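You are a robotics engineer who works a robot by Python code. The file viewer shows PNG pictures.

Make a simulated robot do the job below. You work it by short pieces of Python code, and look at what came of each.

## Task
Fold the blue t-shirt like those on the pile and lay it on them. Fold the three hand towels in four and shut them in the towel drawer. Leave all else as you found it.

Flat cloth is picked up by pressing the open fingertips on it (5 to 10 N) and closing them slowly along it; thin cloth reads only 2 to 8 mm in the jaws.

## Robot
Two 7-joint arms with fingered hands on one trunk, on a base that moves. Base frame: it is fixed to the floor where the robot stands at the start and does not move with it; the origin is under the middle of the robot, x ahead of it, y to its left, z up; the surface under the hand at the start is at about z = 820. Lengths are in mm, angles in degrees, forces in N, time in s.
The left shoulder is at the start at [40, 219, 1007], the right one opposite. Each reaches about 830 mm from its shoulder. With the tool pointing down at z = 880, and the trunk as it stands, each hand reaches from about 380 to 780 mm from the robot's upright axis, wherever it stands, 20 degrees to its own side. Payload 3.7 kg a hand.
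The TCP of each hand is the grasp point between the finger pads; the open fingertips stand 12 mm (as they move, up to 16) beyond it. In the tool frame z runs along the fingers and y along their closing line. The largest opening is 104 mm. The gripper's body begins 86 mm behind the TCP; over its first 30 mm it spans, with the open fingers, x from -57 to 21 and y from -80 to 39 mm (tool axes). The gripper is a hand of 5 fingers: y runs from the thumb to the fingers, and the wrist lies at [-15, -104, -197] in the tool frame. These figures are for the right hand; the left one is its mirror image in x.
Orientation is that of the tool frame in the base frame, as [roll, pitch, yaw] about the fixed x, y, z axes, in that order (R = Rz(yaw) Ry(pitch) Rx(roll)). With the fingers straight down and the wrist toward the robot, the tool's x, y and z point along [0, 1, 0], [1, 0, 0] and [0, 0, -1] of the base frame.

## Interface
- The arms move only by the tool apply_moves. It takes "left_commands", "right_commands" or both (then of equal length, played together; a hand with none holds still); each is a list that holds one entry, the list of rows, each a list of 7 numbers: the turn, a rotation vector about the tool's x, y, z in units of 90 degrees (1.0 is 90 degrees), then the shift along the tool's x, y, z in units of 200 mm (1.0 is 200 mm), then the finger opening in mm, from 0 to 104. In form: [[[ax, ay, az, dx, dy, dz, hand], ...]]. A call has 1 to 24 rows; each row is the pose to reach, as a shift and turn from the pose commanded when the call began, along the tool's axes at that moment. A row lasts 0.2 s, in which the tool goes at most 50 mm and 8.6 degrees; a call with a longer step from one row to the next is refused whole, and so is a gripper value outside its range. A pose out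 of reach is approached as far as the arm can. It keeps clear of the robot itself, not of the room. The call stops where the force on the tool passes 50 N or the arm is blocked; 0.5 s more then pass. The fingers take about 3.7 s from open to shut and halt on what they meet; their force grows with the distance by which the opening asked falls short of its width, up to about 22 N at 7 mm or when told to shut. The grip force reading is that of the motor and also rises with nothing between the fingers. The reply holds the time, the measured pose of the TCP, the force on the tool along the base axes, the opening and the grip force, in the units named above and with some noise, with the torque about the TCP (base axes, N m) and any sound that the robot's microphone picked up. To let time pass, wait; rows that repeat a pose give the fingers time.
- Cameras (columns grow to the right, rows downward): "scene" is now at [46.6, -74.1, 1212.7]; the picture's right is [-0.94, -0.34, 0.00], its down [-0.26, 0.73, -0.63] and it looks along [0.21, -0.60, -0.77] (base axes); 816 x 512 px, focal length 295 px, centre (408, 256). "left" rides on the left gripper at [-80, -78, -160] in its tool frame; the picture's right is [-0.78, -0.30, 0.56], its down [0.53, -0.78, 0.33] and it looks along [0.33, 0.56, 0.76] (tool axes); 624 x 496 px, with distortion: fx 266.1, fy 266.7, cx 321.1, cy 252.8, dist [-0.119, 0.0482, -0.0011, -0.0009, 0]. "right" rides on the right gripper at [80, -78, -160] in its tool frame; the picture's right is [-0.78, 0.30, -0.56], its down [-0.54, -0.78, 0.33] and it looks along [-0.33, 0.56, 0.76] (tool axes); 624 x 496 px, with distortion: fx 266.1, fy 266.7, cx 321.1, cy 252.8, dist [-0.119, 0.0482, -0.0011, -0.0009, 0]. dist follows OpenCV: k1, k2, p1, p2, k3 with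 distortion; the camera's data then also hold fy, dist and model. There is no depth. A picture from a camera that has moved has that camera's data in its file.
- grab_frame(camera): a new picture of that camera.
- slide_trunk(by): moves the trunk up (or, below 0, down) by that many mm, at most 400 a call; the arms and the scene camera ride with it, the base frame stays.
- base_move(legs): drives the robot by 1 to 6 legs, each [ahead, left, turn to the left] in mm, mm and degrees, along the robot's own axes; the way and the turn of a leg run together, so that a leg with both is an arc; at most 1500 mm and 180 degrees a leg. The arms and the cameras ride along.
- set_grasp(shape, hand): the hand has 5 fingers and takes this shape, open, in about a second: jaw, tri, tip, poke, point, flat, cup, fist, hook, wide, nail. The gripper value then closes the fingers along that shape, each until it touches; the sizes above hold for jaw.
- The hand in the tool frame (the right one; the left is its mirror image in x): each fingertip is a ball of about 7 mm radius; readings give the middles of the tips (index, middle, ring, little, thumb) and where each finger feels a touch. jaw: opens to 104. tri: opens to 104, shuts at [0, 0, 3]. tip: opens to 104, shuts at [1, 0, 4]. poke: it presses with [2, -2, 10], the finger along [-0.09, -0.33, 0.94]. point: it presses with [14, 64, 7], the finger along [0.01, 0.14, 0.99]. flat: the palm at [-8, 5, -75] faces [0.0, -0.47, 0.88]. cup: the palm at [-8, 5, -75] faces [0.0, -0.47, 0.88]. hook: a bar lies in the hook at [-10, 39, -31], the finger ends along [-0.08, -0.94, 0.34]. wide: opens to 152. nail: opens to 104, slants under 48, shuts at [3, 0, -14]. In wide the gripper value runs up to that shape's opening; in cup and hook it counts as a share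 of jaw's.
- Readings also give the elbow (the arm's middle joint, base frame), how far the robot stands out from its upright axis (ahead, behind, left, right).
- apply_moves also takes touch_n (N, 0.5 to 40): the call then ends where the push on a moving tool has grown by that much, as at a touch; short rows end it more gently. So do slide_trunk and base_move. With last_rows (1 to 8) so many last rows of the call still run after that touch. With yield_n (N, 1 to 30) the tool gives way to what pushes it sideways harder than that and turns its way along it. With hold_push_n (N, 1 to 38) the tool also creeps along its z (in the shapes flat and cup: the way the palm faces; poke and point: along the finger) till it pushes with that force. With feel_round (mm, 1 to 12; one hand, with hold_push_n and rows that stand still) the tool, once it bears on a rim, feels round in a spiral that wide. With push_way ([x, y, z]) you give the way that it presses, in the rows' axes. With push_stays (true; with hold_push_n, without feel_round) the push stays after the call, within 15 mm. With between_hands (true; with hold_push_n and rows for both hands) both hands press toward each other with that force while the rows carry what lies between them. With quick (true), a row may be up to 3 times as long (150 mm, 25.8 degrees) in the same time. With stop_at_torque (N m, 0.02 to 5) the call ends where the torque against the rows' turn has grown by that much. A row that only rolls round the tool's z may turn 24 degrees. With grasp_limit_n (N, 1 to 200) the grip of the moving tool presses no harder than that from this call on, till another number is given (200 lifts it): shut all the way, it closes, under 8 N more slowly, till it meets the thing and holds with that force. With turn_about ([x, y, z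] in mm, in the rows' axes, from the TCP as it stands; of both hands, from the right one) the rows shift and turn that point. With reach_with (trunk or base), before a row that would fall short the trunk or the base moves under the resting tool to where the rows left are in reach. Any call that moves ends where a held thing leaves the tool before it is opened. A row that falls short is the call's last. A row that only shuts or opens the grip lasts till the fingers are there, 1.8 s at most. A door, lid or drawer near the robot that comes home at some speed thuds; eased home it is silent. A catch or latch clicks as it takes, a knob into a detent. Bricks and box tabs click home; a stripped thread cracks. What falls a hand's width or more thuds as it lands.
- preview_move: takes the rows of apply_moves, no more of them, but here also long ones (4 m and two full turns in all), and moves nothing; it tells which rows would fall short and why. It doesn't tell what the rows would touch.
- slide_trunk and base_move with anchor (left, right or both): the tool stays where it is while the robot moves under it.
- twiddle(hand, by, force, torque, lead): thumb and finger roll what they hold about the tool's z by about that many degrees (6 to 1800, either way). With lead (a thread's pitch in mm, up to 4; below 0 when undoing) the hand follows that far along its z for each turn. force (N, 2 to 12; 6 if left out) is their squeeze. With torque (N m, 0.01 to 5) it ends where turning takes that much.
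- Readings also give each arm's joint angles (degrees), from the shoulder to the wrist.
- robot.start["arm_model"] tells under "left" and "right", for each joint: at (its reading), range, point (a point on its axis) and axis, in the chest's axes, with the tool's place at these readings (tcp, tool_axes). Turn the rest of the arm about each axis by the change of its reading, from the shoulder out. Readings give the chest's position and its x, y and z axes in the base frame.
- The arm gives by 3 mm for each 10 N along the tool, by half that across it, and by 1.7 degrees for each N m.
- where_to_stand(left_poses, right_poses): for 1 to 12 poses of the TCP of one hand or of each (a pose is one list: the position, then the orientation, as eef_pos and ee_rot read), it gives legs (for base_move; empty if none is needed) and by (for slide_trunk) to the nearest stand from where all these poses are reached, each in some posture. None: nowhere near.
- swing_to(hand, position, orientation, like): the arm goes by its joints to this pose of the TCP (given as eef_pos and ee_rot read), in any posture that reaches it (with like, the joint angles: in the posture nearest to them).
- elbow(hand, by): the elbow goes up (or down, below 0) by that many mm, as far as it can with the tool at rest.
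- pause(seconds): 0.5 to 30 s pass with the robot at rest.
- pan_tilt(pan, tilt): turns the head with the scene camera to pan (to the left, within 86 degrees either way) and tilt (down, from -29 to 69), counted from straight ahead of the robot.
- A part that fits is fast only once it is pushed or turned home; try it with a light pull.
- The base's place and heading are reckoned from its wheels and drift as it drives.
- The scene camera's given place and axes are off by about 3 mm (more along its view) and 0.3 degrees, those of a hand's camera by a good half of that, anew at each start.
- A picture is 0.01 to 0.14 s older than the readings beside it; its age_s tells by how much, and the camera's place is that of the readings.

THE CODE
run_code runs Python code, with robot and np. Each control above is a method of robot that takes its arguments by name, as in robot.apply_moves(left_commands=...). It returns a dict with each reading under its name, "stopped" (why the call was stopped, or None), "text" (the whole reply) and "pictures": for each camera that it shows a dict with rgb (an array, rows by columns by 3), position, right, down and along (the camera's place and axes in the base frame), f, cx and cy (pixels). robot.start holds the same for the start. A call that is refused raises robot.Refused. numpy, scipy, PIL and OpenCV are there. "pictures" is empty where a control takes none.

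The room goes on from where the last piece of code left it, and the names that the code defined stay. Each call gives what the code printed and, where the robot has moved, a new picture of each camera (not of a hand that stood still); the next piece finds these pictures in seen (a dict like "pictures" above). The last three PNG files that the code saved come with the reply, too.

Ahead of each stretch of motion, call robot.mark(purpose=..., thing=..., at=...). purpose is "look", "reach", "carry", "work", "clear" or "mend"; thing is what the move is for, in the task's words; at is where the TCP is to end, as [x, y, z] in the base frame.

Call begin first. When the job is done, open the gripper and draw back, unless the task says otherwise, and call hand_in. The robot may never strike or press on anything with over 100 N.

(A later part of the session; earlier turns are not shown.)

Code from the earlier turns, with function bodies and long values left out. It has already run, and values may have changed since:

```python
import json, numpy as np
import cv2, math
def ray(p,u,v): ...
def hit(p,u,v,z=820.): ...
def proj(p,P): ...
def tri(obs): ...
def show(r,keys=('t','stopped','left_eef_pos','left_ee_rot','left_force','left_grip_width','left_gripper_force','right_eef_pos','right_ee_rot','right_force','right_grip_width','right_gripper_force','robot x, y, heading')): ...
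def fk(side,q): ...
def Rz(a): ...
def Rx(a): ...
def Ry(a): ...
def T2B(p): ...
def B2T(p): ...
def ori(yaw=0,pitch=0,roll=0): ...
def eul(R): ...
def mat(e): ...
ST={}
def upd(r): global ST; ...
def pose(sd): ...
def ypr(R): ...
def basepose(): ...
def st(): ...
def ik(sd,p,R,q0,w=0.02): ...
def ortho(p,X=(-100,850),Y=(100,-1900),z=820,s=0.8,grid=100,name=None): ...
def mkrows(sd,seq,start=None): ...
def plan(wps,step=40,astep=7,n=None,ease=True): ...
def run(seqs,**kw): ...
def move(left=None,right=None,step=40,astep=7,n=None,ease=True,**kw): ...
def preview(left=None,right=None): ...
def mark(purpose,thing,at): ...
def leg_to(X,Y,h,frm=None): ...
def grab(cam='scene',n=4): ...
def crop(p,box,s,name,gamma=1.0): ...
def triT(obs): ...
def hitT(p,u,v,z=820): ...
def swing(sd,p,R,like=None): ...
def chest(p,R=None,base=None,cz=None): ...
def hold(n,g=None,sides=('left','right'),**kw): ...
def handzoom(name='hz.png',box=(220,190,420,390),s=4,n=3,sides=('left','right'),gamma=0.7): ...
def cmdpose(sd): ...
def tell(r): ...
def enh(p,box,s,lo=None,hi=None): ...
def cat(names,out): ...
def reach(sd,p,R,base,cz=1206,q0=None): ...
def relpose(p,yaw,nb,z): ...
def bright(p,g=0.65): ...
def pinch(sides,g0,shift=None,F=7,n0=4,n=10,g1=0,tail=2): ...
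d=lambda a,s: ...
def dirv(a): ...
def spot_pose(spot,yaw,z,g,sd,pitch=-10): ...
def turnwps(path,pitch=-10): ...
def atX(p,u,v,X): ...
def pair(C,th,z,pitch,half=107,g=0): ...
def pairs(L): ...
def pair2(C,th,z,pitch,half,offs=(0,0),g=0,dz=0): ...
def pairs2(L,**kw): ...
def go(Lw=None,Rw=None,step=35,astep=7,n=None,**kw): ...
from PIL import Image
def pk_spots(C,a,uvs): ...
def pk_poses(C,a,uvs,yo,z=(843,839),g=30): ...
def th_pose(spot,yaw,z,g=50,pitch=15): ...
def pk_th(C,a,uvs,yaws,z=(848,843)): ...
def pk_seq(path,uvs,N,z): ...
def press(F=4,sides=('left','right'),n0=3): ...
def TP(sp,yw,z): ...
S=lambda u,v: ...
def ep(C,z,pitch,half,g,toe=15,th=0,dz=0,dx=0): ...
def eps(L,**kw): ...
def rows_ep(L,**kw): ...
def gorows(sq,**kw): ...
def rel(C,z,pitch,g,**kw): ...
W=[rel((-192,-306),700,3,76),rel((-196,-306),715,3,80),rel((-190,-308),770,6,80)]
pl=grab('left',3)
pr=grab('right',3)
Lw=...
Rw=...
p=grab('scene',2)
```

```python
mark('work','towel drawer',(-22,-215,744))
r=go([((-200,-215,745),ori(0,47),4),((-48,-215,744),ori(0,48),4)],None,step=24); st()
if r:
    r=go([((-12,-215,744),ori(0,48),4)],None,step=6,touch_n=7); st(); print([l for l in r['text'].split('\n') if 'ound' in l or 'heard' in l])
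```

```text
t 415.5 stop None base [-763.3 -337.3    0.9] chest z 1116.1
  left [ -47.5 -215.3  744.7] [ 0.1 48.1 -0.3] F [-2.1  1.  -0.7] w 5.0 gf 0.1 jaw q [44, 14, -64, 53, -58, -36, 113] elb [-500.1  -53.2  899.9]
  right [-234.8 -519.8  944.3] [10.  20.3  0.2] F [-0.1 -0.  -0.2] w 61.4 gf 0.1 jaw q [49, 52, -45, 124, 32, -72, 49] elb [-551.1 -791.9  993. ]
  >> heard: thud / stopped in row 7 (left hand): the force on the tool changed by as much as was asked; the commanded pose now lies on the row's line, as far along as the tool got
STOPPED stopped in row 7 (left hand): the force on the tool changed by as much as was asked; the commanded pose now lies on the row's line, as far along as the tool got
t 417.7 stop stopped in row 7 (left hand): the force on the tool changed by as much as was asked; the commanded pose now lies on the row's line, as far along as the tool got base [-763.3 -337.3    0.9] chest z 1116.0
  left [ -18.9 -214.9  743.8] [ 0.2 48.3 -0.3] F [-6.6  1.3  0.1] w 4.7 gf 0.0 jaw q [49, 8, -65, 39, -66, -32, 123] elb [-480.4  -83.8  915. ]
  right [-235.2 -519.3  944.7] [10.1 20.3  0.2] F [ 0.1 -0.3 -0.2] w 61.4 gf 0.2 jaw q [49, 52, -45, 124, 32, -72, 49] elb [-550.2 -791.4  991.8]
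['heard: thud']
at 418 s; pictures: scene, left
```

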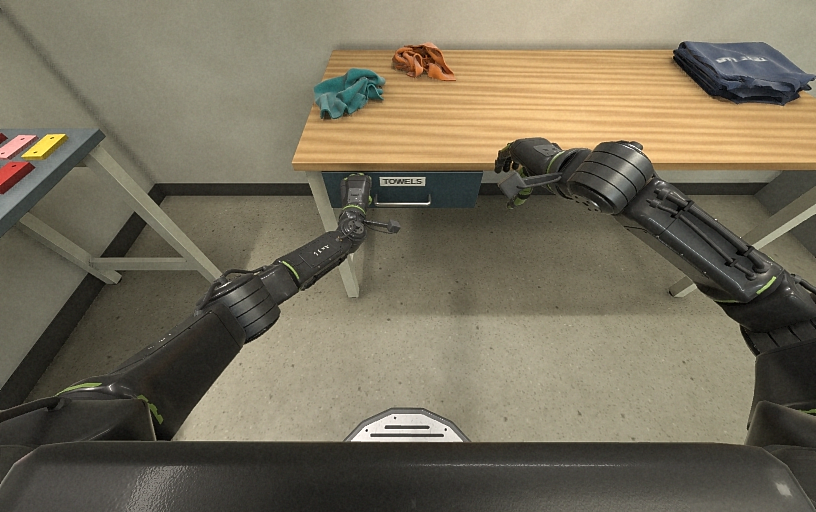

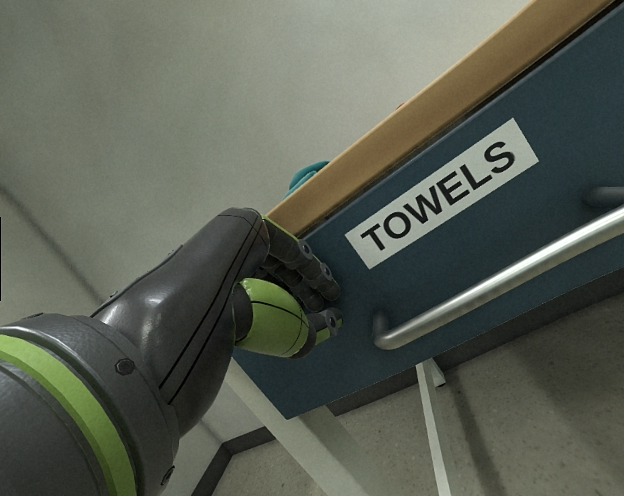

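```python
mark('clear','towel drawer',(-280,-90,935))
r=go([((-70,-212,752),ori(0,46),12),((-150,-180,830),ori(-4,34),30),((-230,-125,905),ori(-10,20),48),((-280,-90,935),ori(-14,10),60)],
     [((-240,-525,945),ori(10,19),60),((-255,-545,942),ori(12,16),60),((-270,-570,938),ori(13,12),60),((-280,-585,935),ori(14,10),60)],step=38)
if r:
    mark('reach','teal hand towel',(180,-30,1025))
    r=upd(robot.slide_trunk(by=90)); tell(r)
    r=upd(robot.base_move(legs=[leg_to(-290,-280,0)])); tell(r)
    r=upd(robot.pan_tilt(pan=0,tilt=46)); st()
    p=grab('scene',6); crop(p,(230,140,530,340),5,'s.png',0.8); St=p
    ortho(p,X=(150,780),Y=(60,-570),z=835,s=1.7,grid=50,name='o.png')
```

```text
t 427.4 stop None base [-283.9 -280.5   -0.8] chest z 1206.1
  left [ 199.4  -47.6 1027.5] [-15.3   9.8   0.3] F [-0.1  0.6 -0.7] w 59.2 gf 0.0 jaw q [65, 68, -61, 124, 54, -64, 44] elb [-115.8  225.2 1159. ]
  right [ 186.4 -541.7 1025.7] [12.5  9.9  0. ] F [ 0.2 -0.1  0. ] w 61.4 gf 0.0 jaw q [47, 67, -41, 125, 54, -68, 39] elb [-144.3 -787.9 1125.9]
at 427 s; pictures: scene, right, left, s.png, o.png
```

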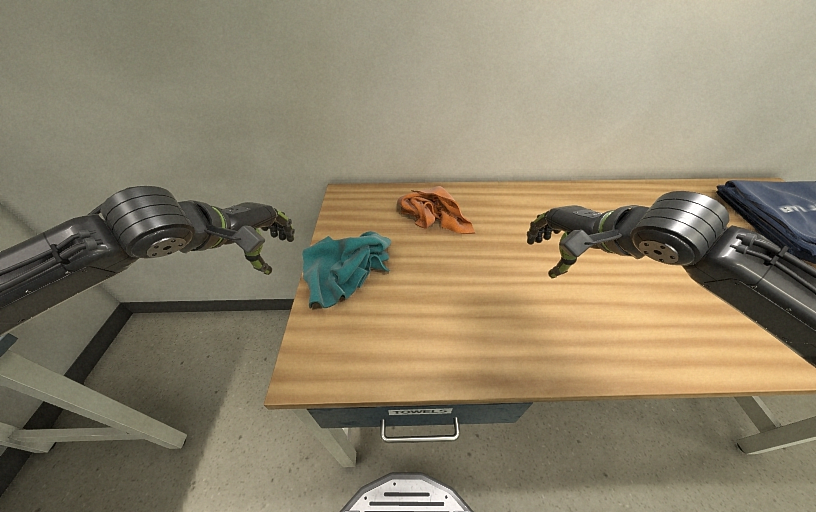

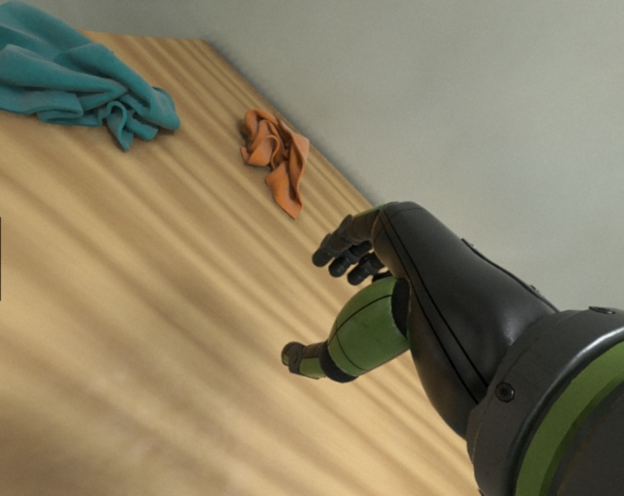

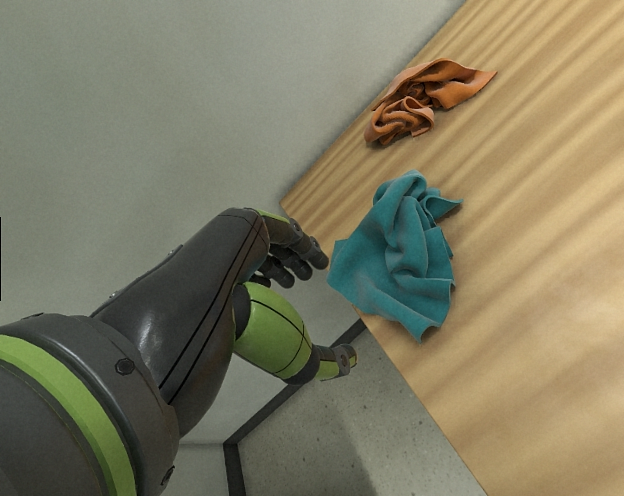

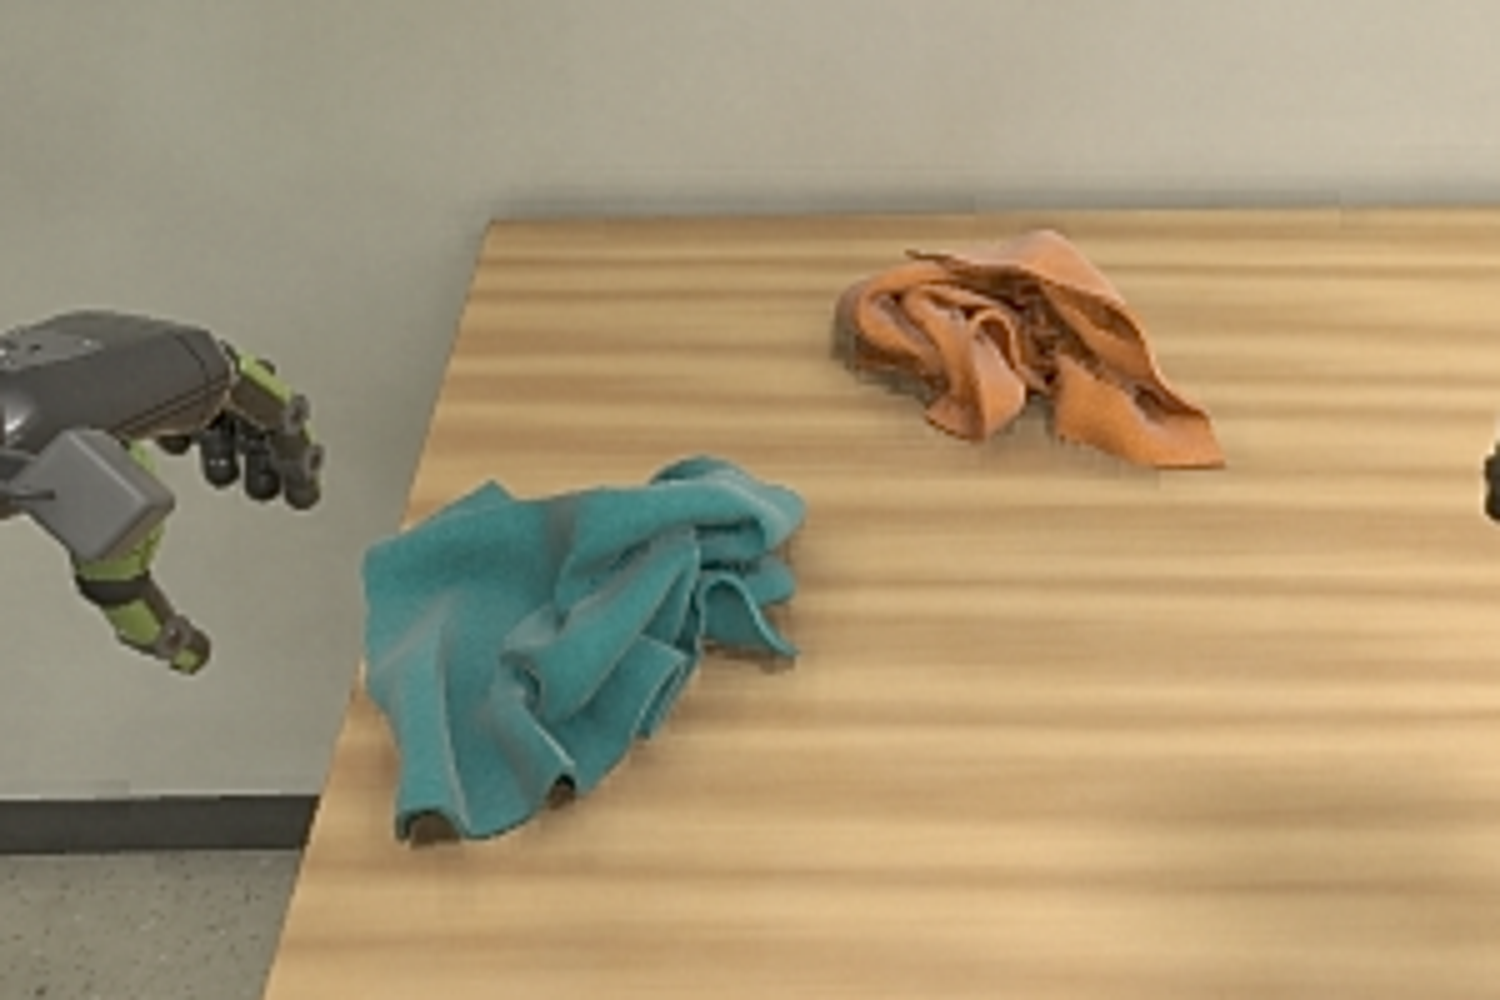

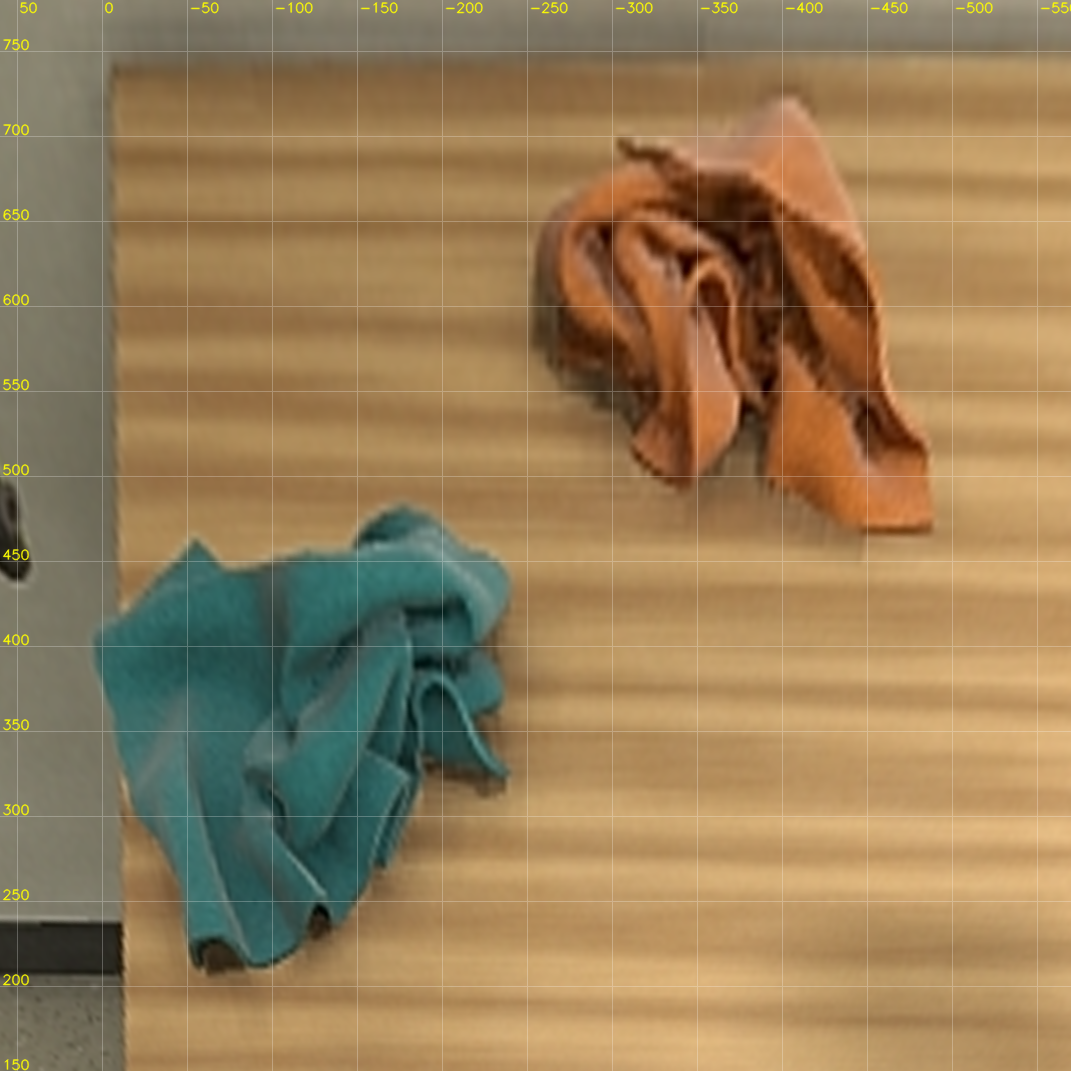

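```python
pl=grab('left',8);pr=grab('right',8);Lt,Rt=pl,pr
crop(pl,(310,155,480,355),6,'a.png',0.7);crop(pr,(0,0,200,170),5,'b.png',0.6);cat(['a.png','b.png'],'z.png')
crop(pl,(350,45,510,160),7,'a.png',0.7);crop(pr,(225,95,325,230),7,'b.png',0.6);cat(['a.png','b.png'],'z2.png')
for f in ['z.png']: print(Image.open(f).size)
```

```text
(2032, 1200)
at 427 s; pictures: z2.png
```

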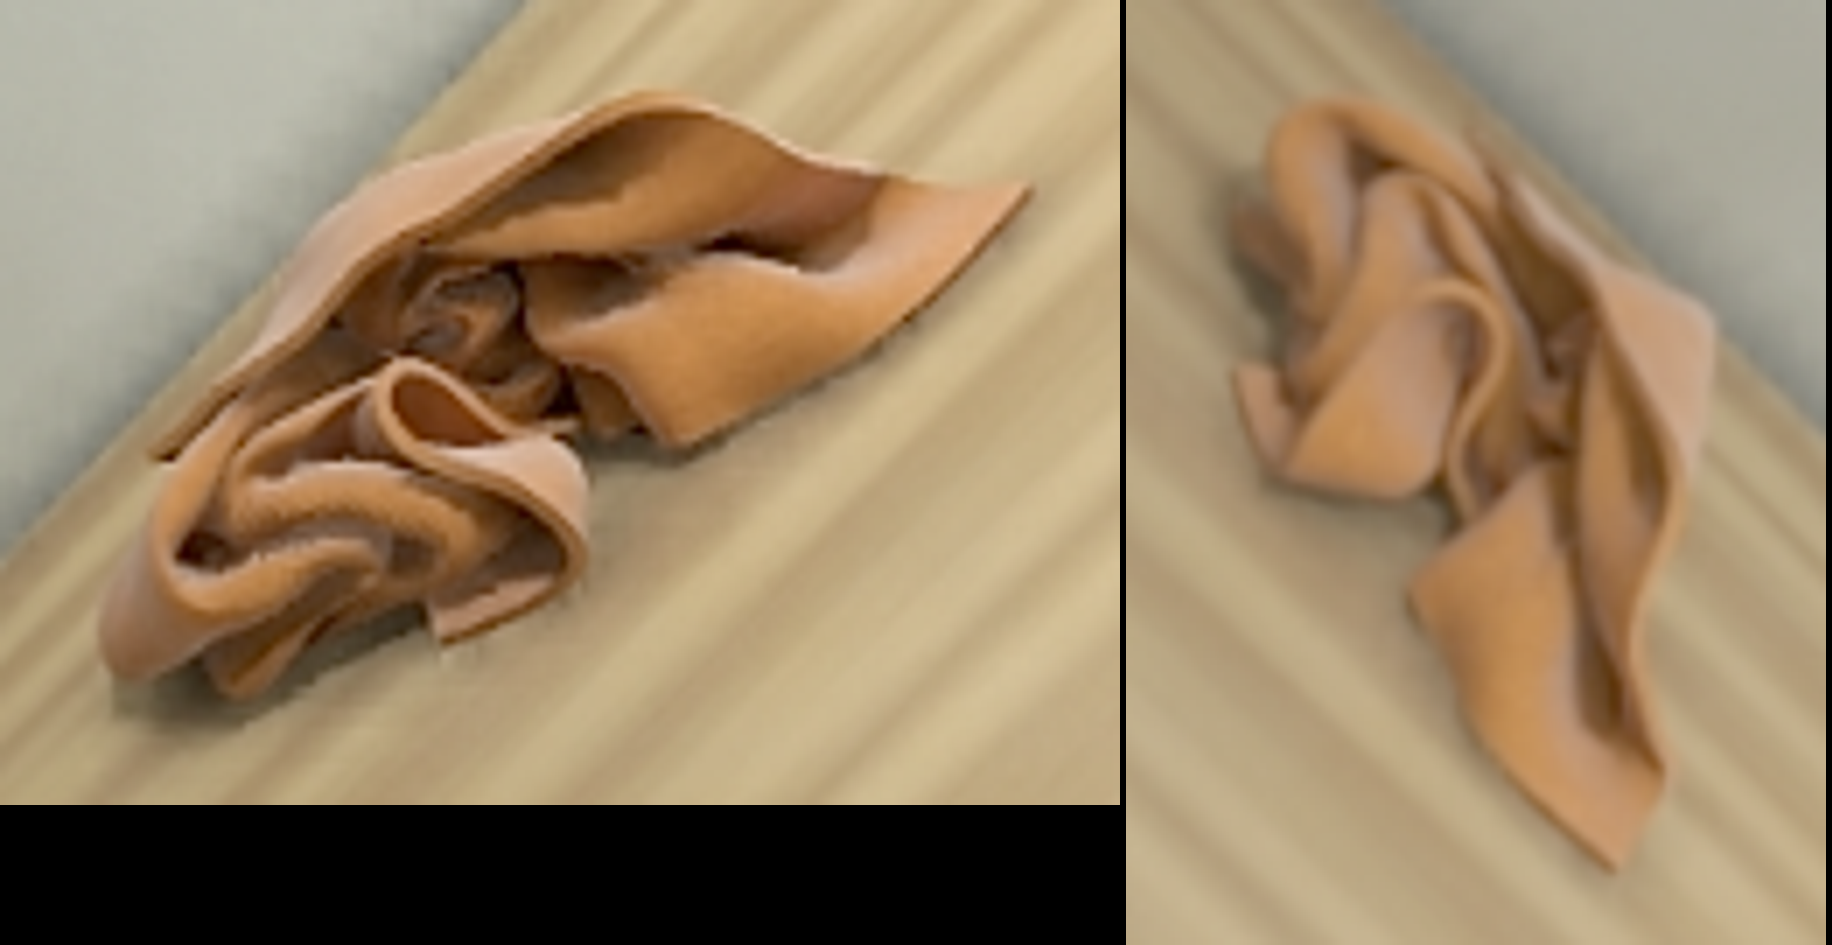

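```python
crop(pl,(310,155,480,355),5,'t1.png',0.65);crop(pr,(0,0,200,170),5,'t2.png',0.55)
```

```text
at 427 s; pictures: t1.png, t2.png
```

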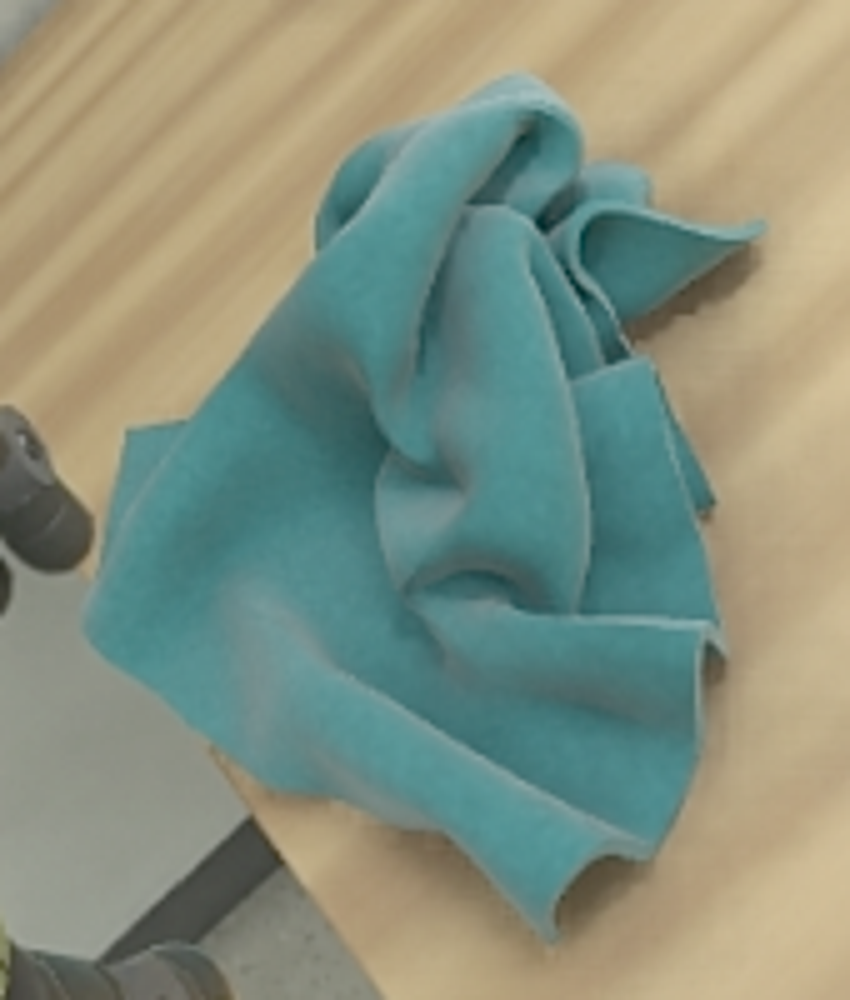

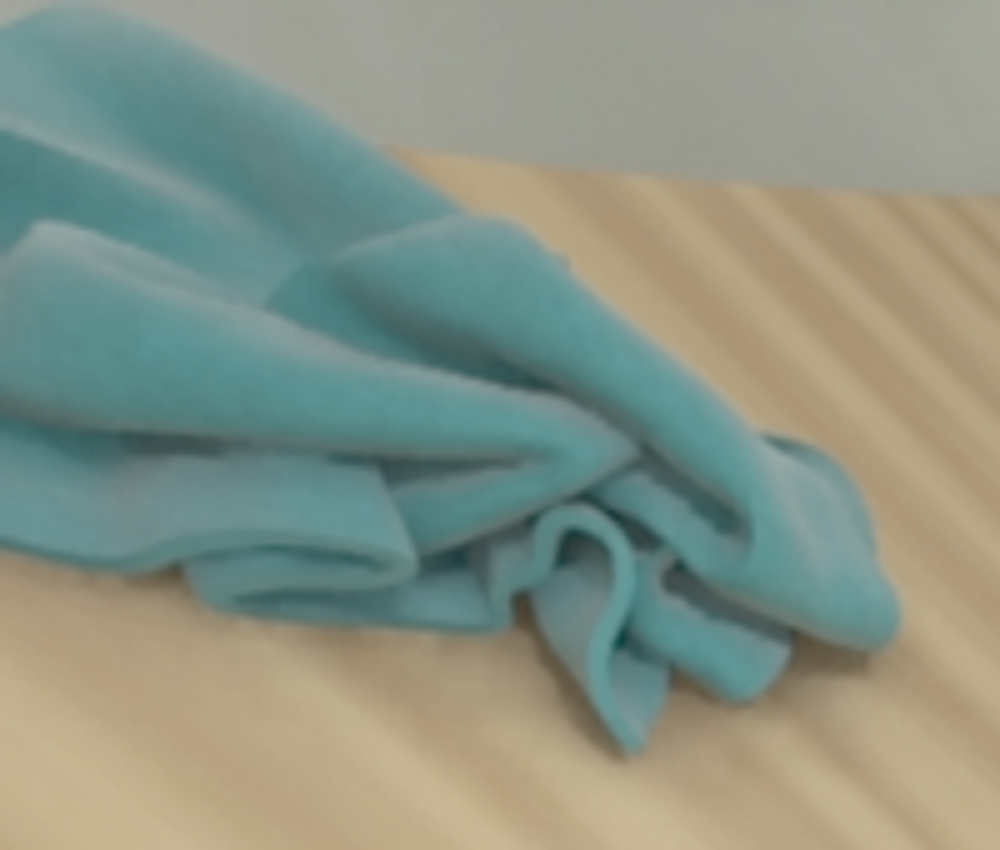

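```python
Lq=lambda u,v:(Lt,310+u/5-.5,155+v/5-.5); Rq=lambda u,v:(Rt,u/5-.5,v/5-.5); Sq=lambda u,v:(St,230+u/5-.5,140+v/5-.5)
print('A',triT([Lq(765,228),Rq(637,750),Sq(798,655)]))
print('mid long edge',triT([Lq(690,228),Rq(603,660),Sq(765,628)]))
print('loop top',triT([Lq(600,208),Rq(590,512),Sq(728,578)]))
print('short edge',triT([Lq(625,328),Rq(535,600),Sq(706,642)]))
print('lump',triT([Lq(645,175),Rq(750,695),Sq(792,590)]))
print('far lump',triT([Lq(520,78),Rq(890,630),Sq(803,510)]))
print('C',triT([Lq(127,430),Rq(567,260),Sq(493,480)]))
print('B',triT([Lq(552,938),Sq(398,838)]))
print('table check',hitT(St,266,405,821),hitT(St,329,184,821),hitT(St,700,395,821))
```

```text
A (array([ 323.7, -243.3,  830.5]), array([2.9, 3. , 5.5]))
mid long edge (array([ 328.4, -225.7,  847.2]), array([1.9, 3.5, 4.5]))
loop top (array([ 336.1, -207.6,  877.1]), array([2.8, 1.5, 3.7]))
short edge (array([ 332.3, -194.1,  834.7]), array([3.6, 2.5, 4.1]))
lump (array([ 368.5, -239. ,  832.8]), array([2.8, 3.6, 5.8]))
far lump (array([ 421.3, -242.7,  847. ]), array([3.8, 3.9, 3.3]))
C (array([468.8, -56.6, 825.4]), array([2.8, 3. , 4.9]))
B (array([202.3, -61.1, 850.9]), array([1., 1.]))
table check [  2.2 -15.3 821. ] [760.1  -4.6 821. ] [   8.5 -848.5  821. ]
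at 427 s; pictures: none, as the robot has not moved
```

```python
mark('reach','teal hand towel',(327,-220,842))
r=go([((185,0,1045),ori(-24,18),58),((170,45,1065),ori(-32,26),56)],[((275,-340,985),ori(8,8),48),((322,-222,915),ori(2,4),36)],step=36)
if r:
    st(); pr=grab('right',4); pl=grab('left',4)
    crop(pr,(170,170,420,420),4,'z.png',0.6)
```

```text
t 430.9 stop None base [-283.9 -280.5   -0.8] chest z 1206.6
  left [ 170.3   45.9 1064. ] [-32.1  25.8  -0.2] F [-0.   0.5 -0.6] w 56.4 gf 0.0 jaw q [59, 96, -63, 119, 108, -23, -19] elb [-249.5  256.5 1222.9]
  right [ 322.5 -221.2  915. ] [ 2.1  3.9 -0.1] F [0.1 0.  0. ] w 37.2 gf 0.1 jaw q [62, -1, -63, 67, 19, -76, 56] elb [  31.6 -476.9 1064.1]
at 431 s; pictures: scene, right, left, z.png
```

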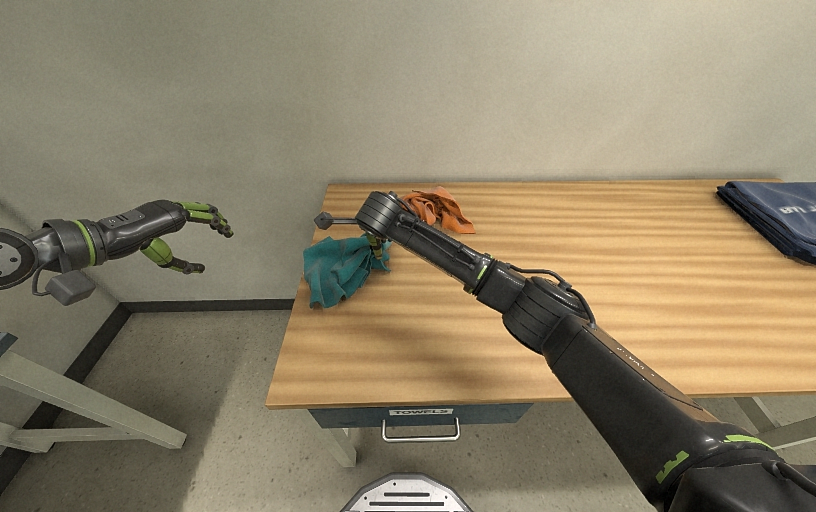

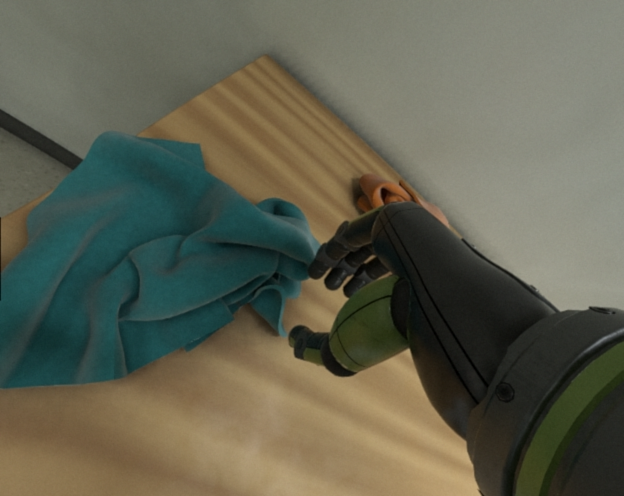

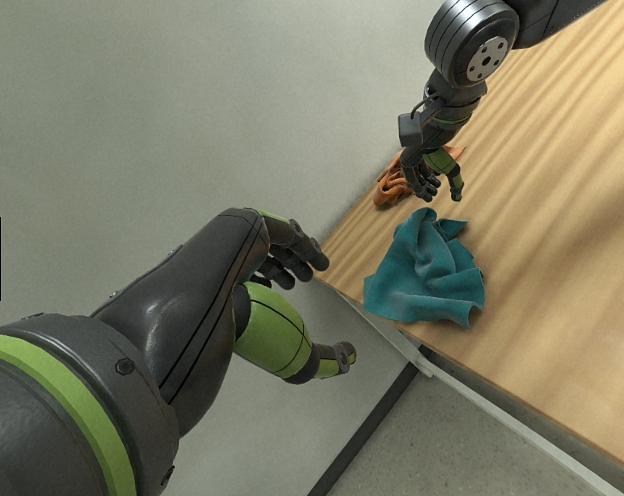

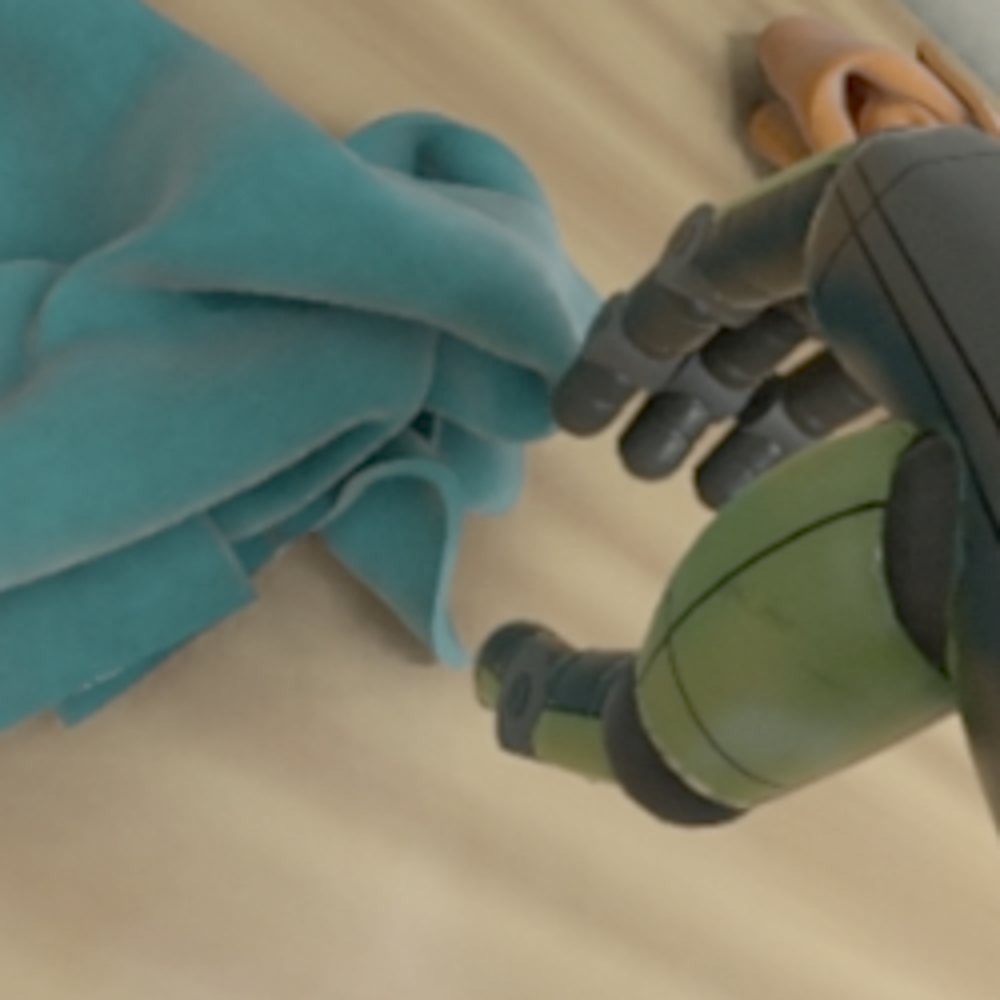

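```python
Rn=lambda u,v:(pr,170+u/4-.5,170+v/4-.5)
print('A',triT([Lq(765,228),Rq(637,750),Rn(457,665)]))
print('mid',triT([Lq(690,228),Rq(603,660),Rn(442,590)]))
print('top',triT([Lq(600,208),Rq(590,512),Rn(440,472)]))
print('short',triT([Lq(625,328),Rq(535,600),Rn(330,548)]))
print('lump',triT([Lq(648,200),Rq(745,700),Rn(510,510)]))
def tips(sd,p,R,g):
    s=1 if sd=='right' else -1; h=g/2+7
    return [np.array(p)+R@np.array(v) for v in ([6*s,h,4],[-11*s,h,4],[-28*s,h+1,0],[0,-h-1,3])]
def show(pic,pts,box,s,name,gamma=0.6):
    crop(pic,box,s,name,gamma); im=np.array(Image.open(name).convert('RGB'))
    uv=proj(pic,T2B(np.array(pts,float)))
    for i,(u,v) in enumerate(uv):
        c=(int((u+.5-box[0])*s),int((v+.5-box[1])*s)); cv2.circle(im,c,6,(255,0,0) if i%4<3 else (255,255,0),2)
    Image.fromarray(im).save(name)
T=tips('right',(328,-224,842),ori(-8,4),34); print(T)
show(pr,T,(220,240,340,360),7,'a.png');show(Rt,T,(80,70,200,190),7,'b.png');cat(['a.png','b.png'],'z.png')
```

```text
A (array([ 323.1, -245.2,  827.9]), array([1.3, 0.6, 1.7]))
mid (array([ 329. , -227. ,  844.7]), array([1.8, 1.9, 1.4]))
top (array([ 338.2, -207. ,  873.7]), array([3.6, 0.5, 3.3]))
short (array([ 329.6, -197.8,  836.3]), array([2.5, 2.7, 2. ]))
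lump (array([ 367.3, -239.8,  825.9]), array([2.4, 0.8, 2. ]))
[array([ 352.8, -221.4,  839.7]), array([ 350.5, -238.3,  839.7]), array([ 348.8, -255.2,  843.7]), array([ 303.5, -220.6,  837.3])]
at 431 s; pictures: z.png
```

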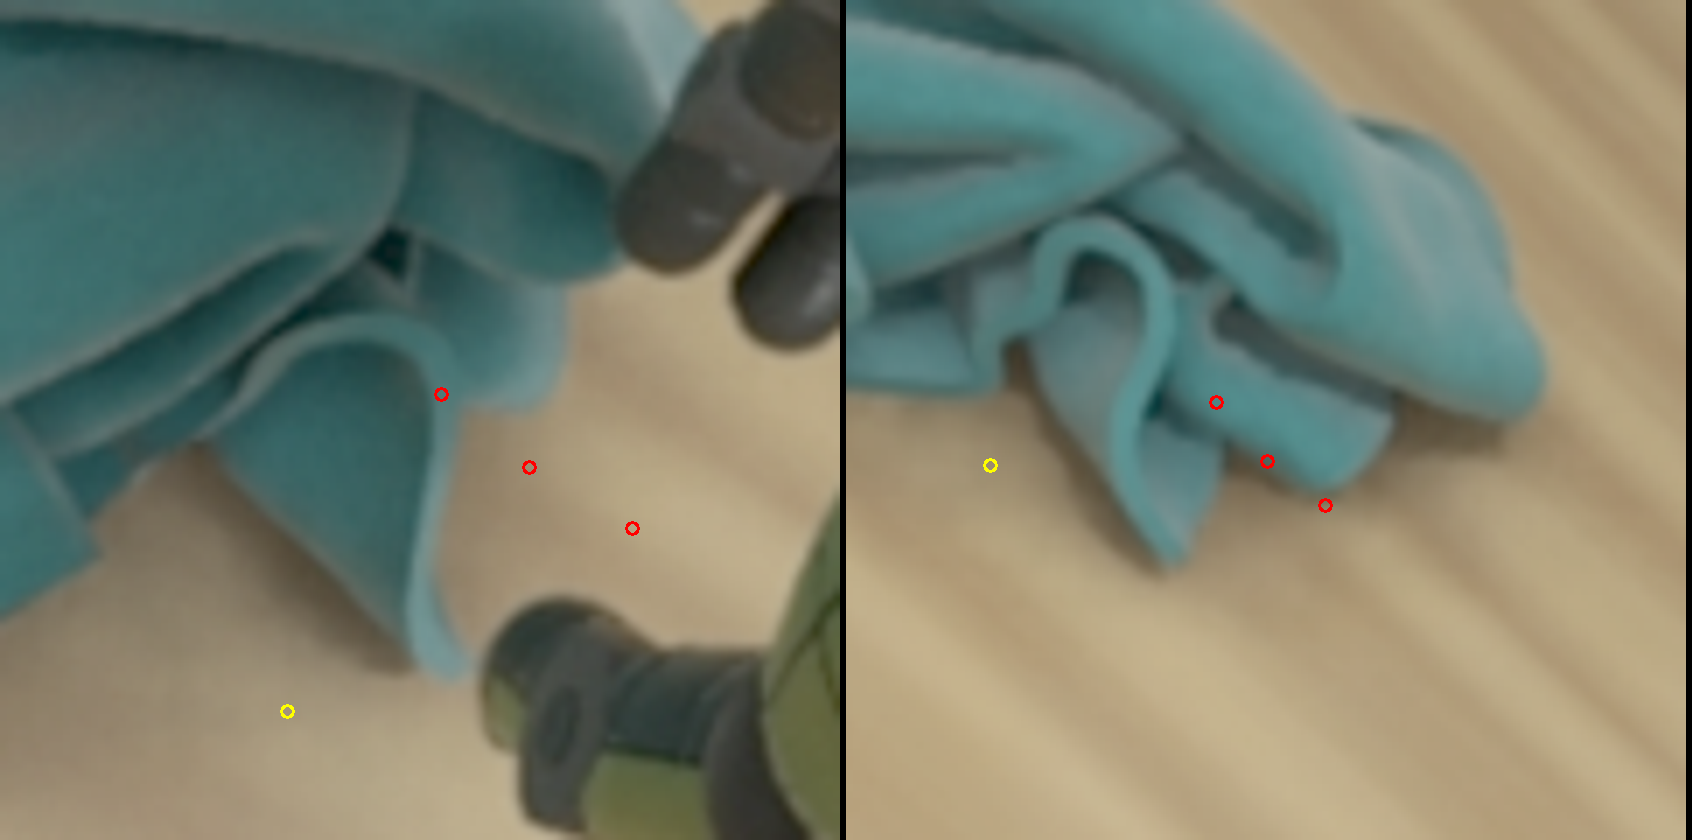

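```python
r=go(None,[((327,-222,875),ori(-6,4),34),((328,-221,850),ori(-8,3),34)],step=20)
r=go(None,[((328,-221,836),ori(-8,3),34)],n=2,touch_n=4)
r=hold(1,g={'right':[0]},sides=('right',)); st()
handzoom('z.png',(200,190,420,400),4,2,('right',))
```

```text
t 436.4 stop None base [-283.9 -280.5   -0.8] chest z 1206.0
  left [ 170.4   45.8 1063.8] [-32.1  25.8  -0.2] F [ 0.2  0.4 -0.3] w 56.4 gf 0.0 jaw q [59, 96, -63, 119, 107, -24, -19] elb [-249.9  256.5 1221.9]
  right [ 328.7 -221.2  835.4] [-8.1  3.2 -0.1] F [ 0.6 -0.3  0.2] w 0.0 gf 22.2 jaw q [67, -5, -86, 51, 28, -67, 77] elb [  38.1 -453.  1084.1]
at 437 s; pictures: scene, right, z.png
```

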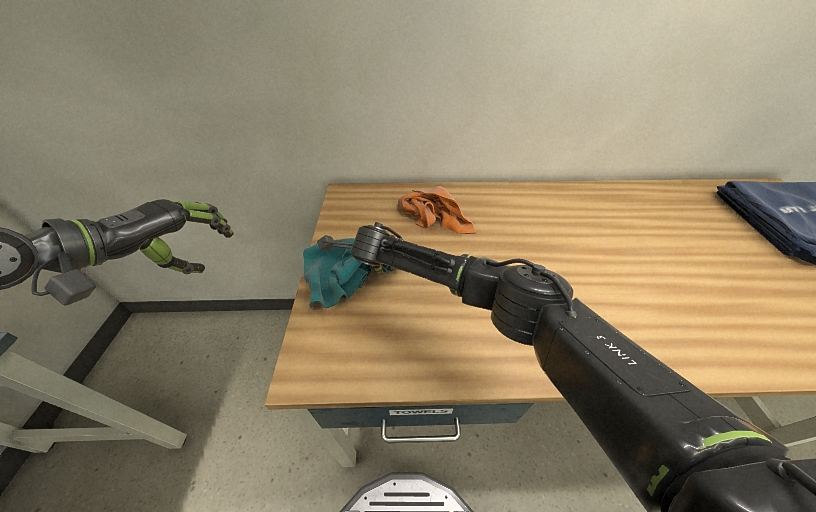

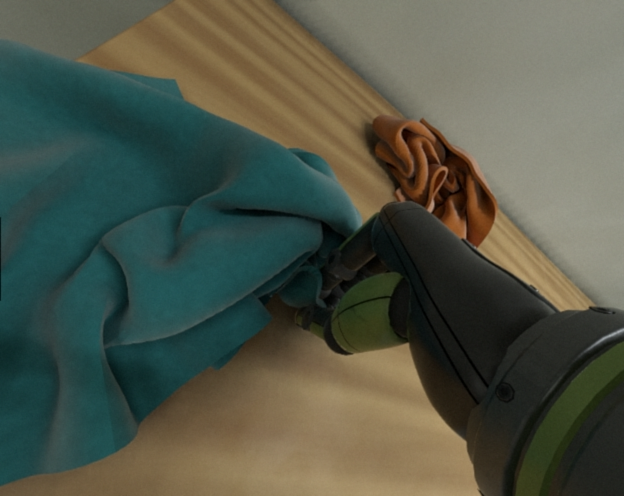

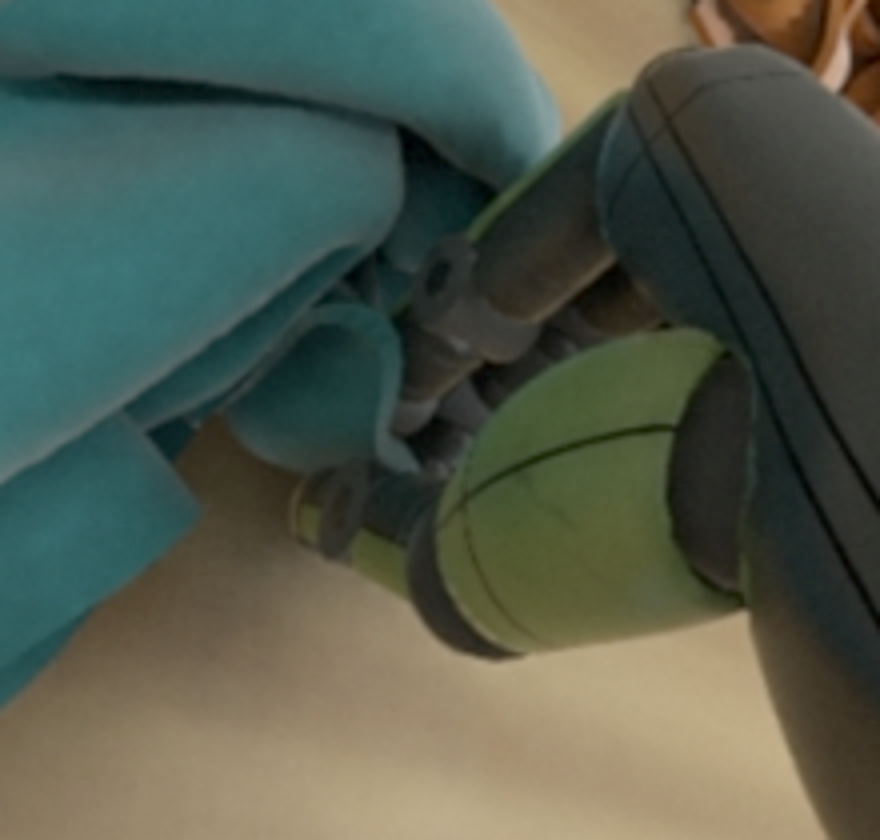

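```python
mark('carry','teal hand towel',(315,-240,905))
r=go(None,[((318,-238,905),ori(-2,6),0)],step=18); st()
handzoom('z.png',(160,170,420,430),3.6,2,('right',)); print(ST.get('right_touch'),ST['right_fingertips'])
```

```text
t 438.4 stop None base [-283.9 -280.5   -0.8] chest z 1206.7
  left [ 170.4   45.9 1063.7] [-32.1  25.8  -0.2] F [ 0.2  0.4 -0.5] w 56.4 gf 0.0 jaw q [59, 96, -63, 119, 108, -23, -19] elb [-249.9  256.4 1223. ]
  right [ 317.6 -238.1  905. ] [-2.1  5.6  0.3] F [-0.1 -0.  -0.2] w 0.0 gf 21.9 jaw q [72, 5, -84, 71, 31, -73, 74] elb [  50.7 -509.  1109. ]
None [[7.1, 3.2, 4.2], [-14.3, 1.8, 5.2], [-26.6, -1.1, -0.2], [-43.2, 0.7, -12.3], [0.3, -11.0, 1.7]]
at 439 s; pictures: scene, right, z.png
```

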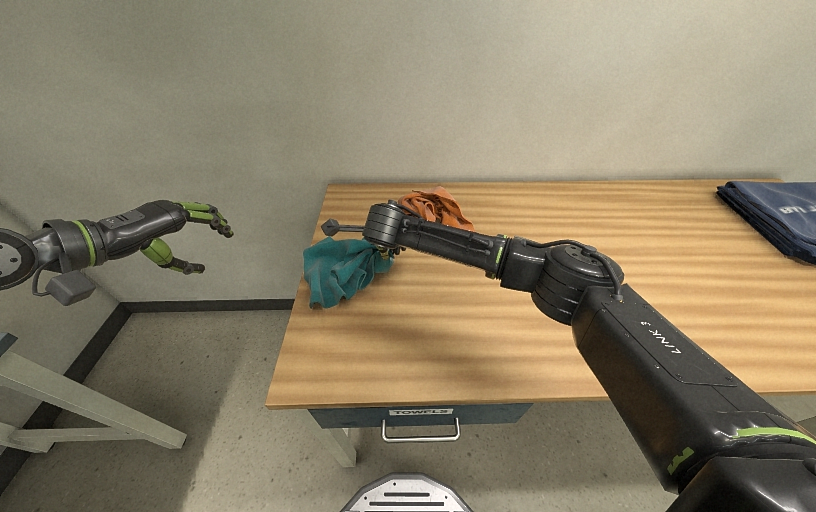

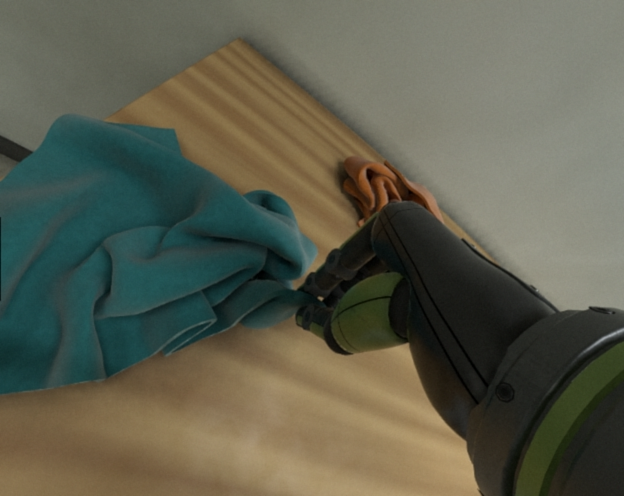

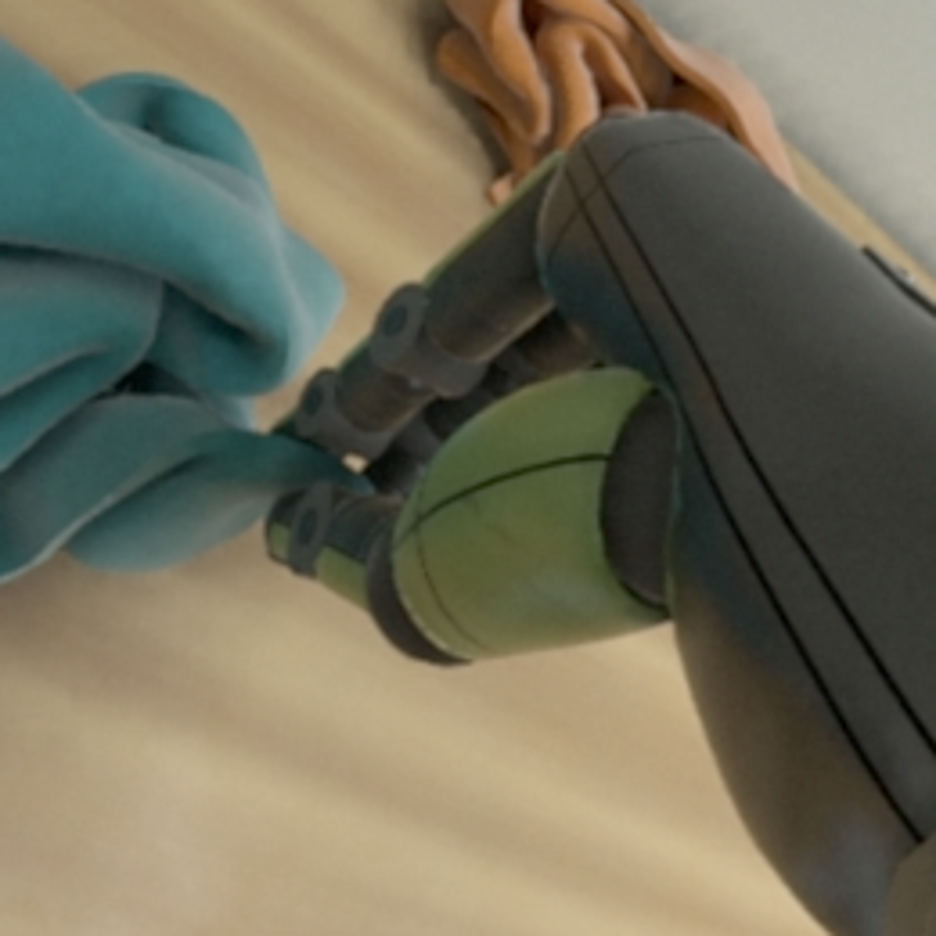

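```python
mark('carry','teal hand towel',(260,-370,1380))
r=go(None,[((295,-270,1020),ori(4,16),0),((275,-320,1180),ori(10,32),0),((262,-360,1330),ori(14,48),0)],step=28); st()
p=grab('scene',2); crop(p,(250,0,600,380),3,'s.png',0.8)
```

```text
t 442.3 stop None base [-283.9 -280.5   -0.8] chest z 1205.7
  left [ 169.7   45.1 1064.4] [-32.1  25.8  -0.2] F [-0.2  0.6 -0.5] w 56.4 gf 0.0 jaw q [59, 96, -63, 119, 108, -24, -19] elb [-249.9  256.5 1222. ]
  right [ 261.1 -360.3 1330.5] [14.1 48.3  0.2] F [ 0.1 -0.2 -1. ] w 0.0 gf 21.0 jaw q [98, 39, -63, 116, 35, -73, 62] elb [   1.8 -686.2 1253.1]
at 443 s; pictures: scene, right, s.png
```

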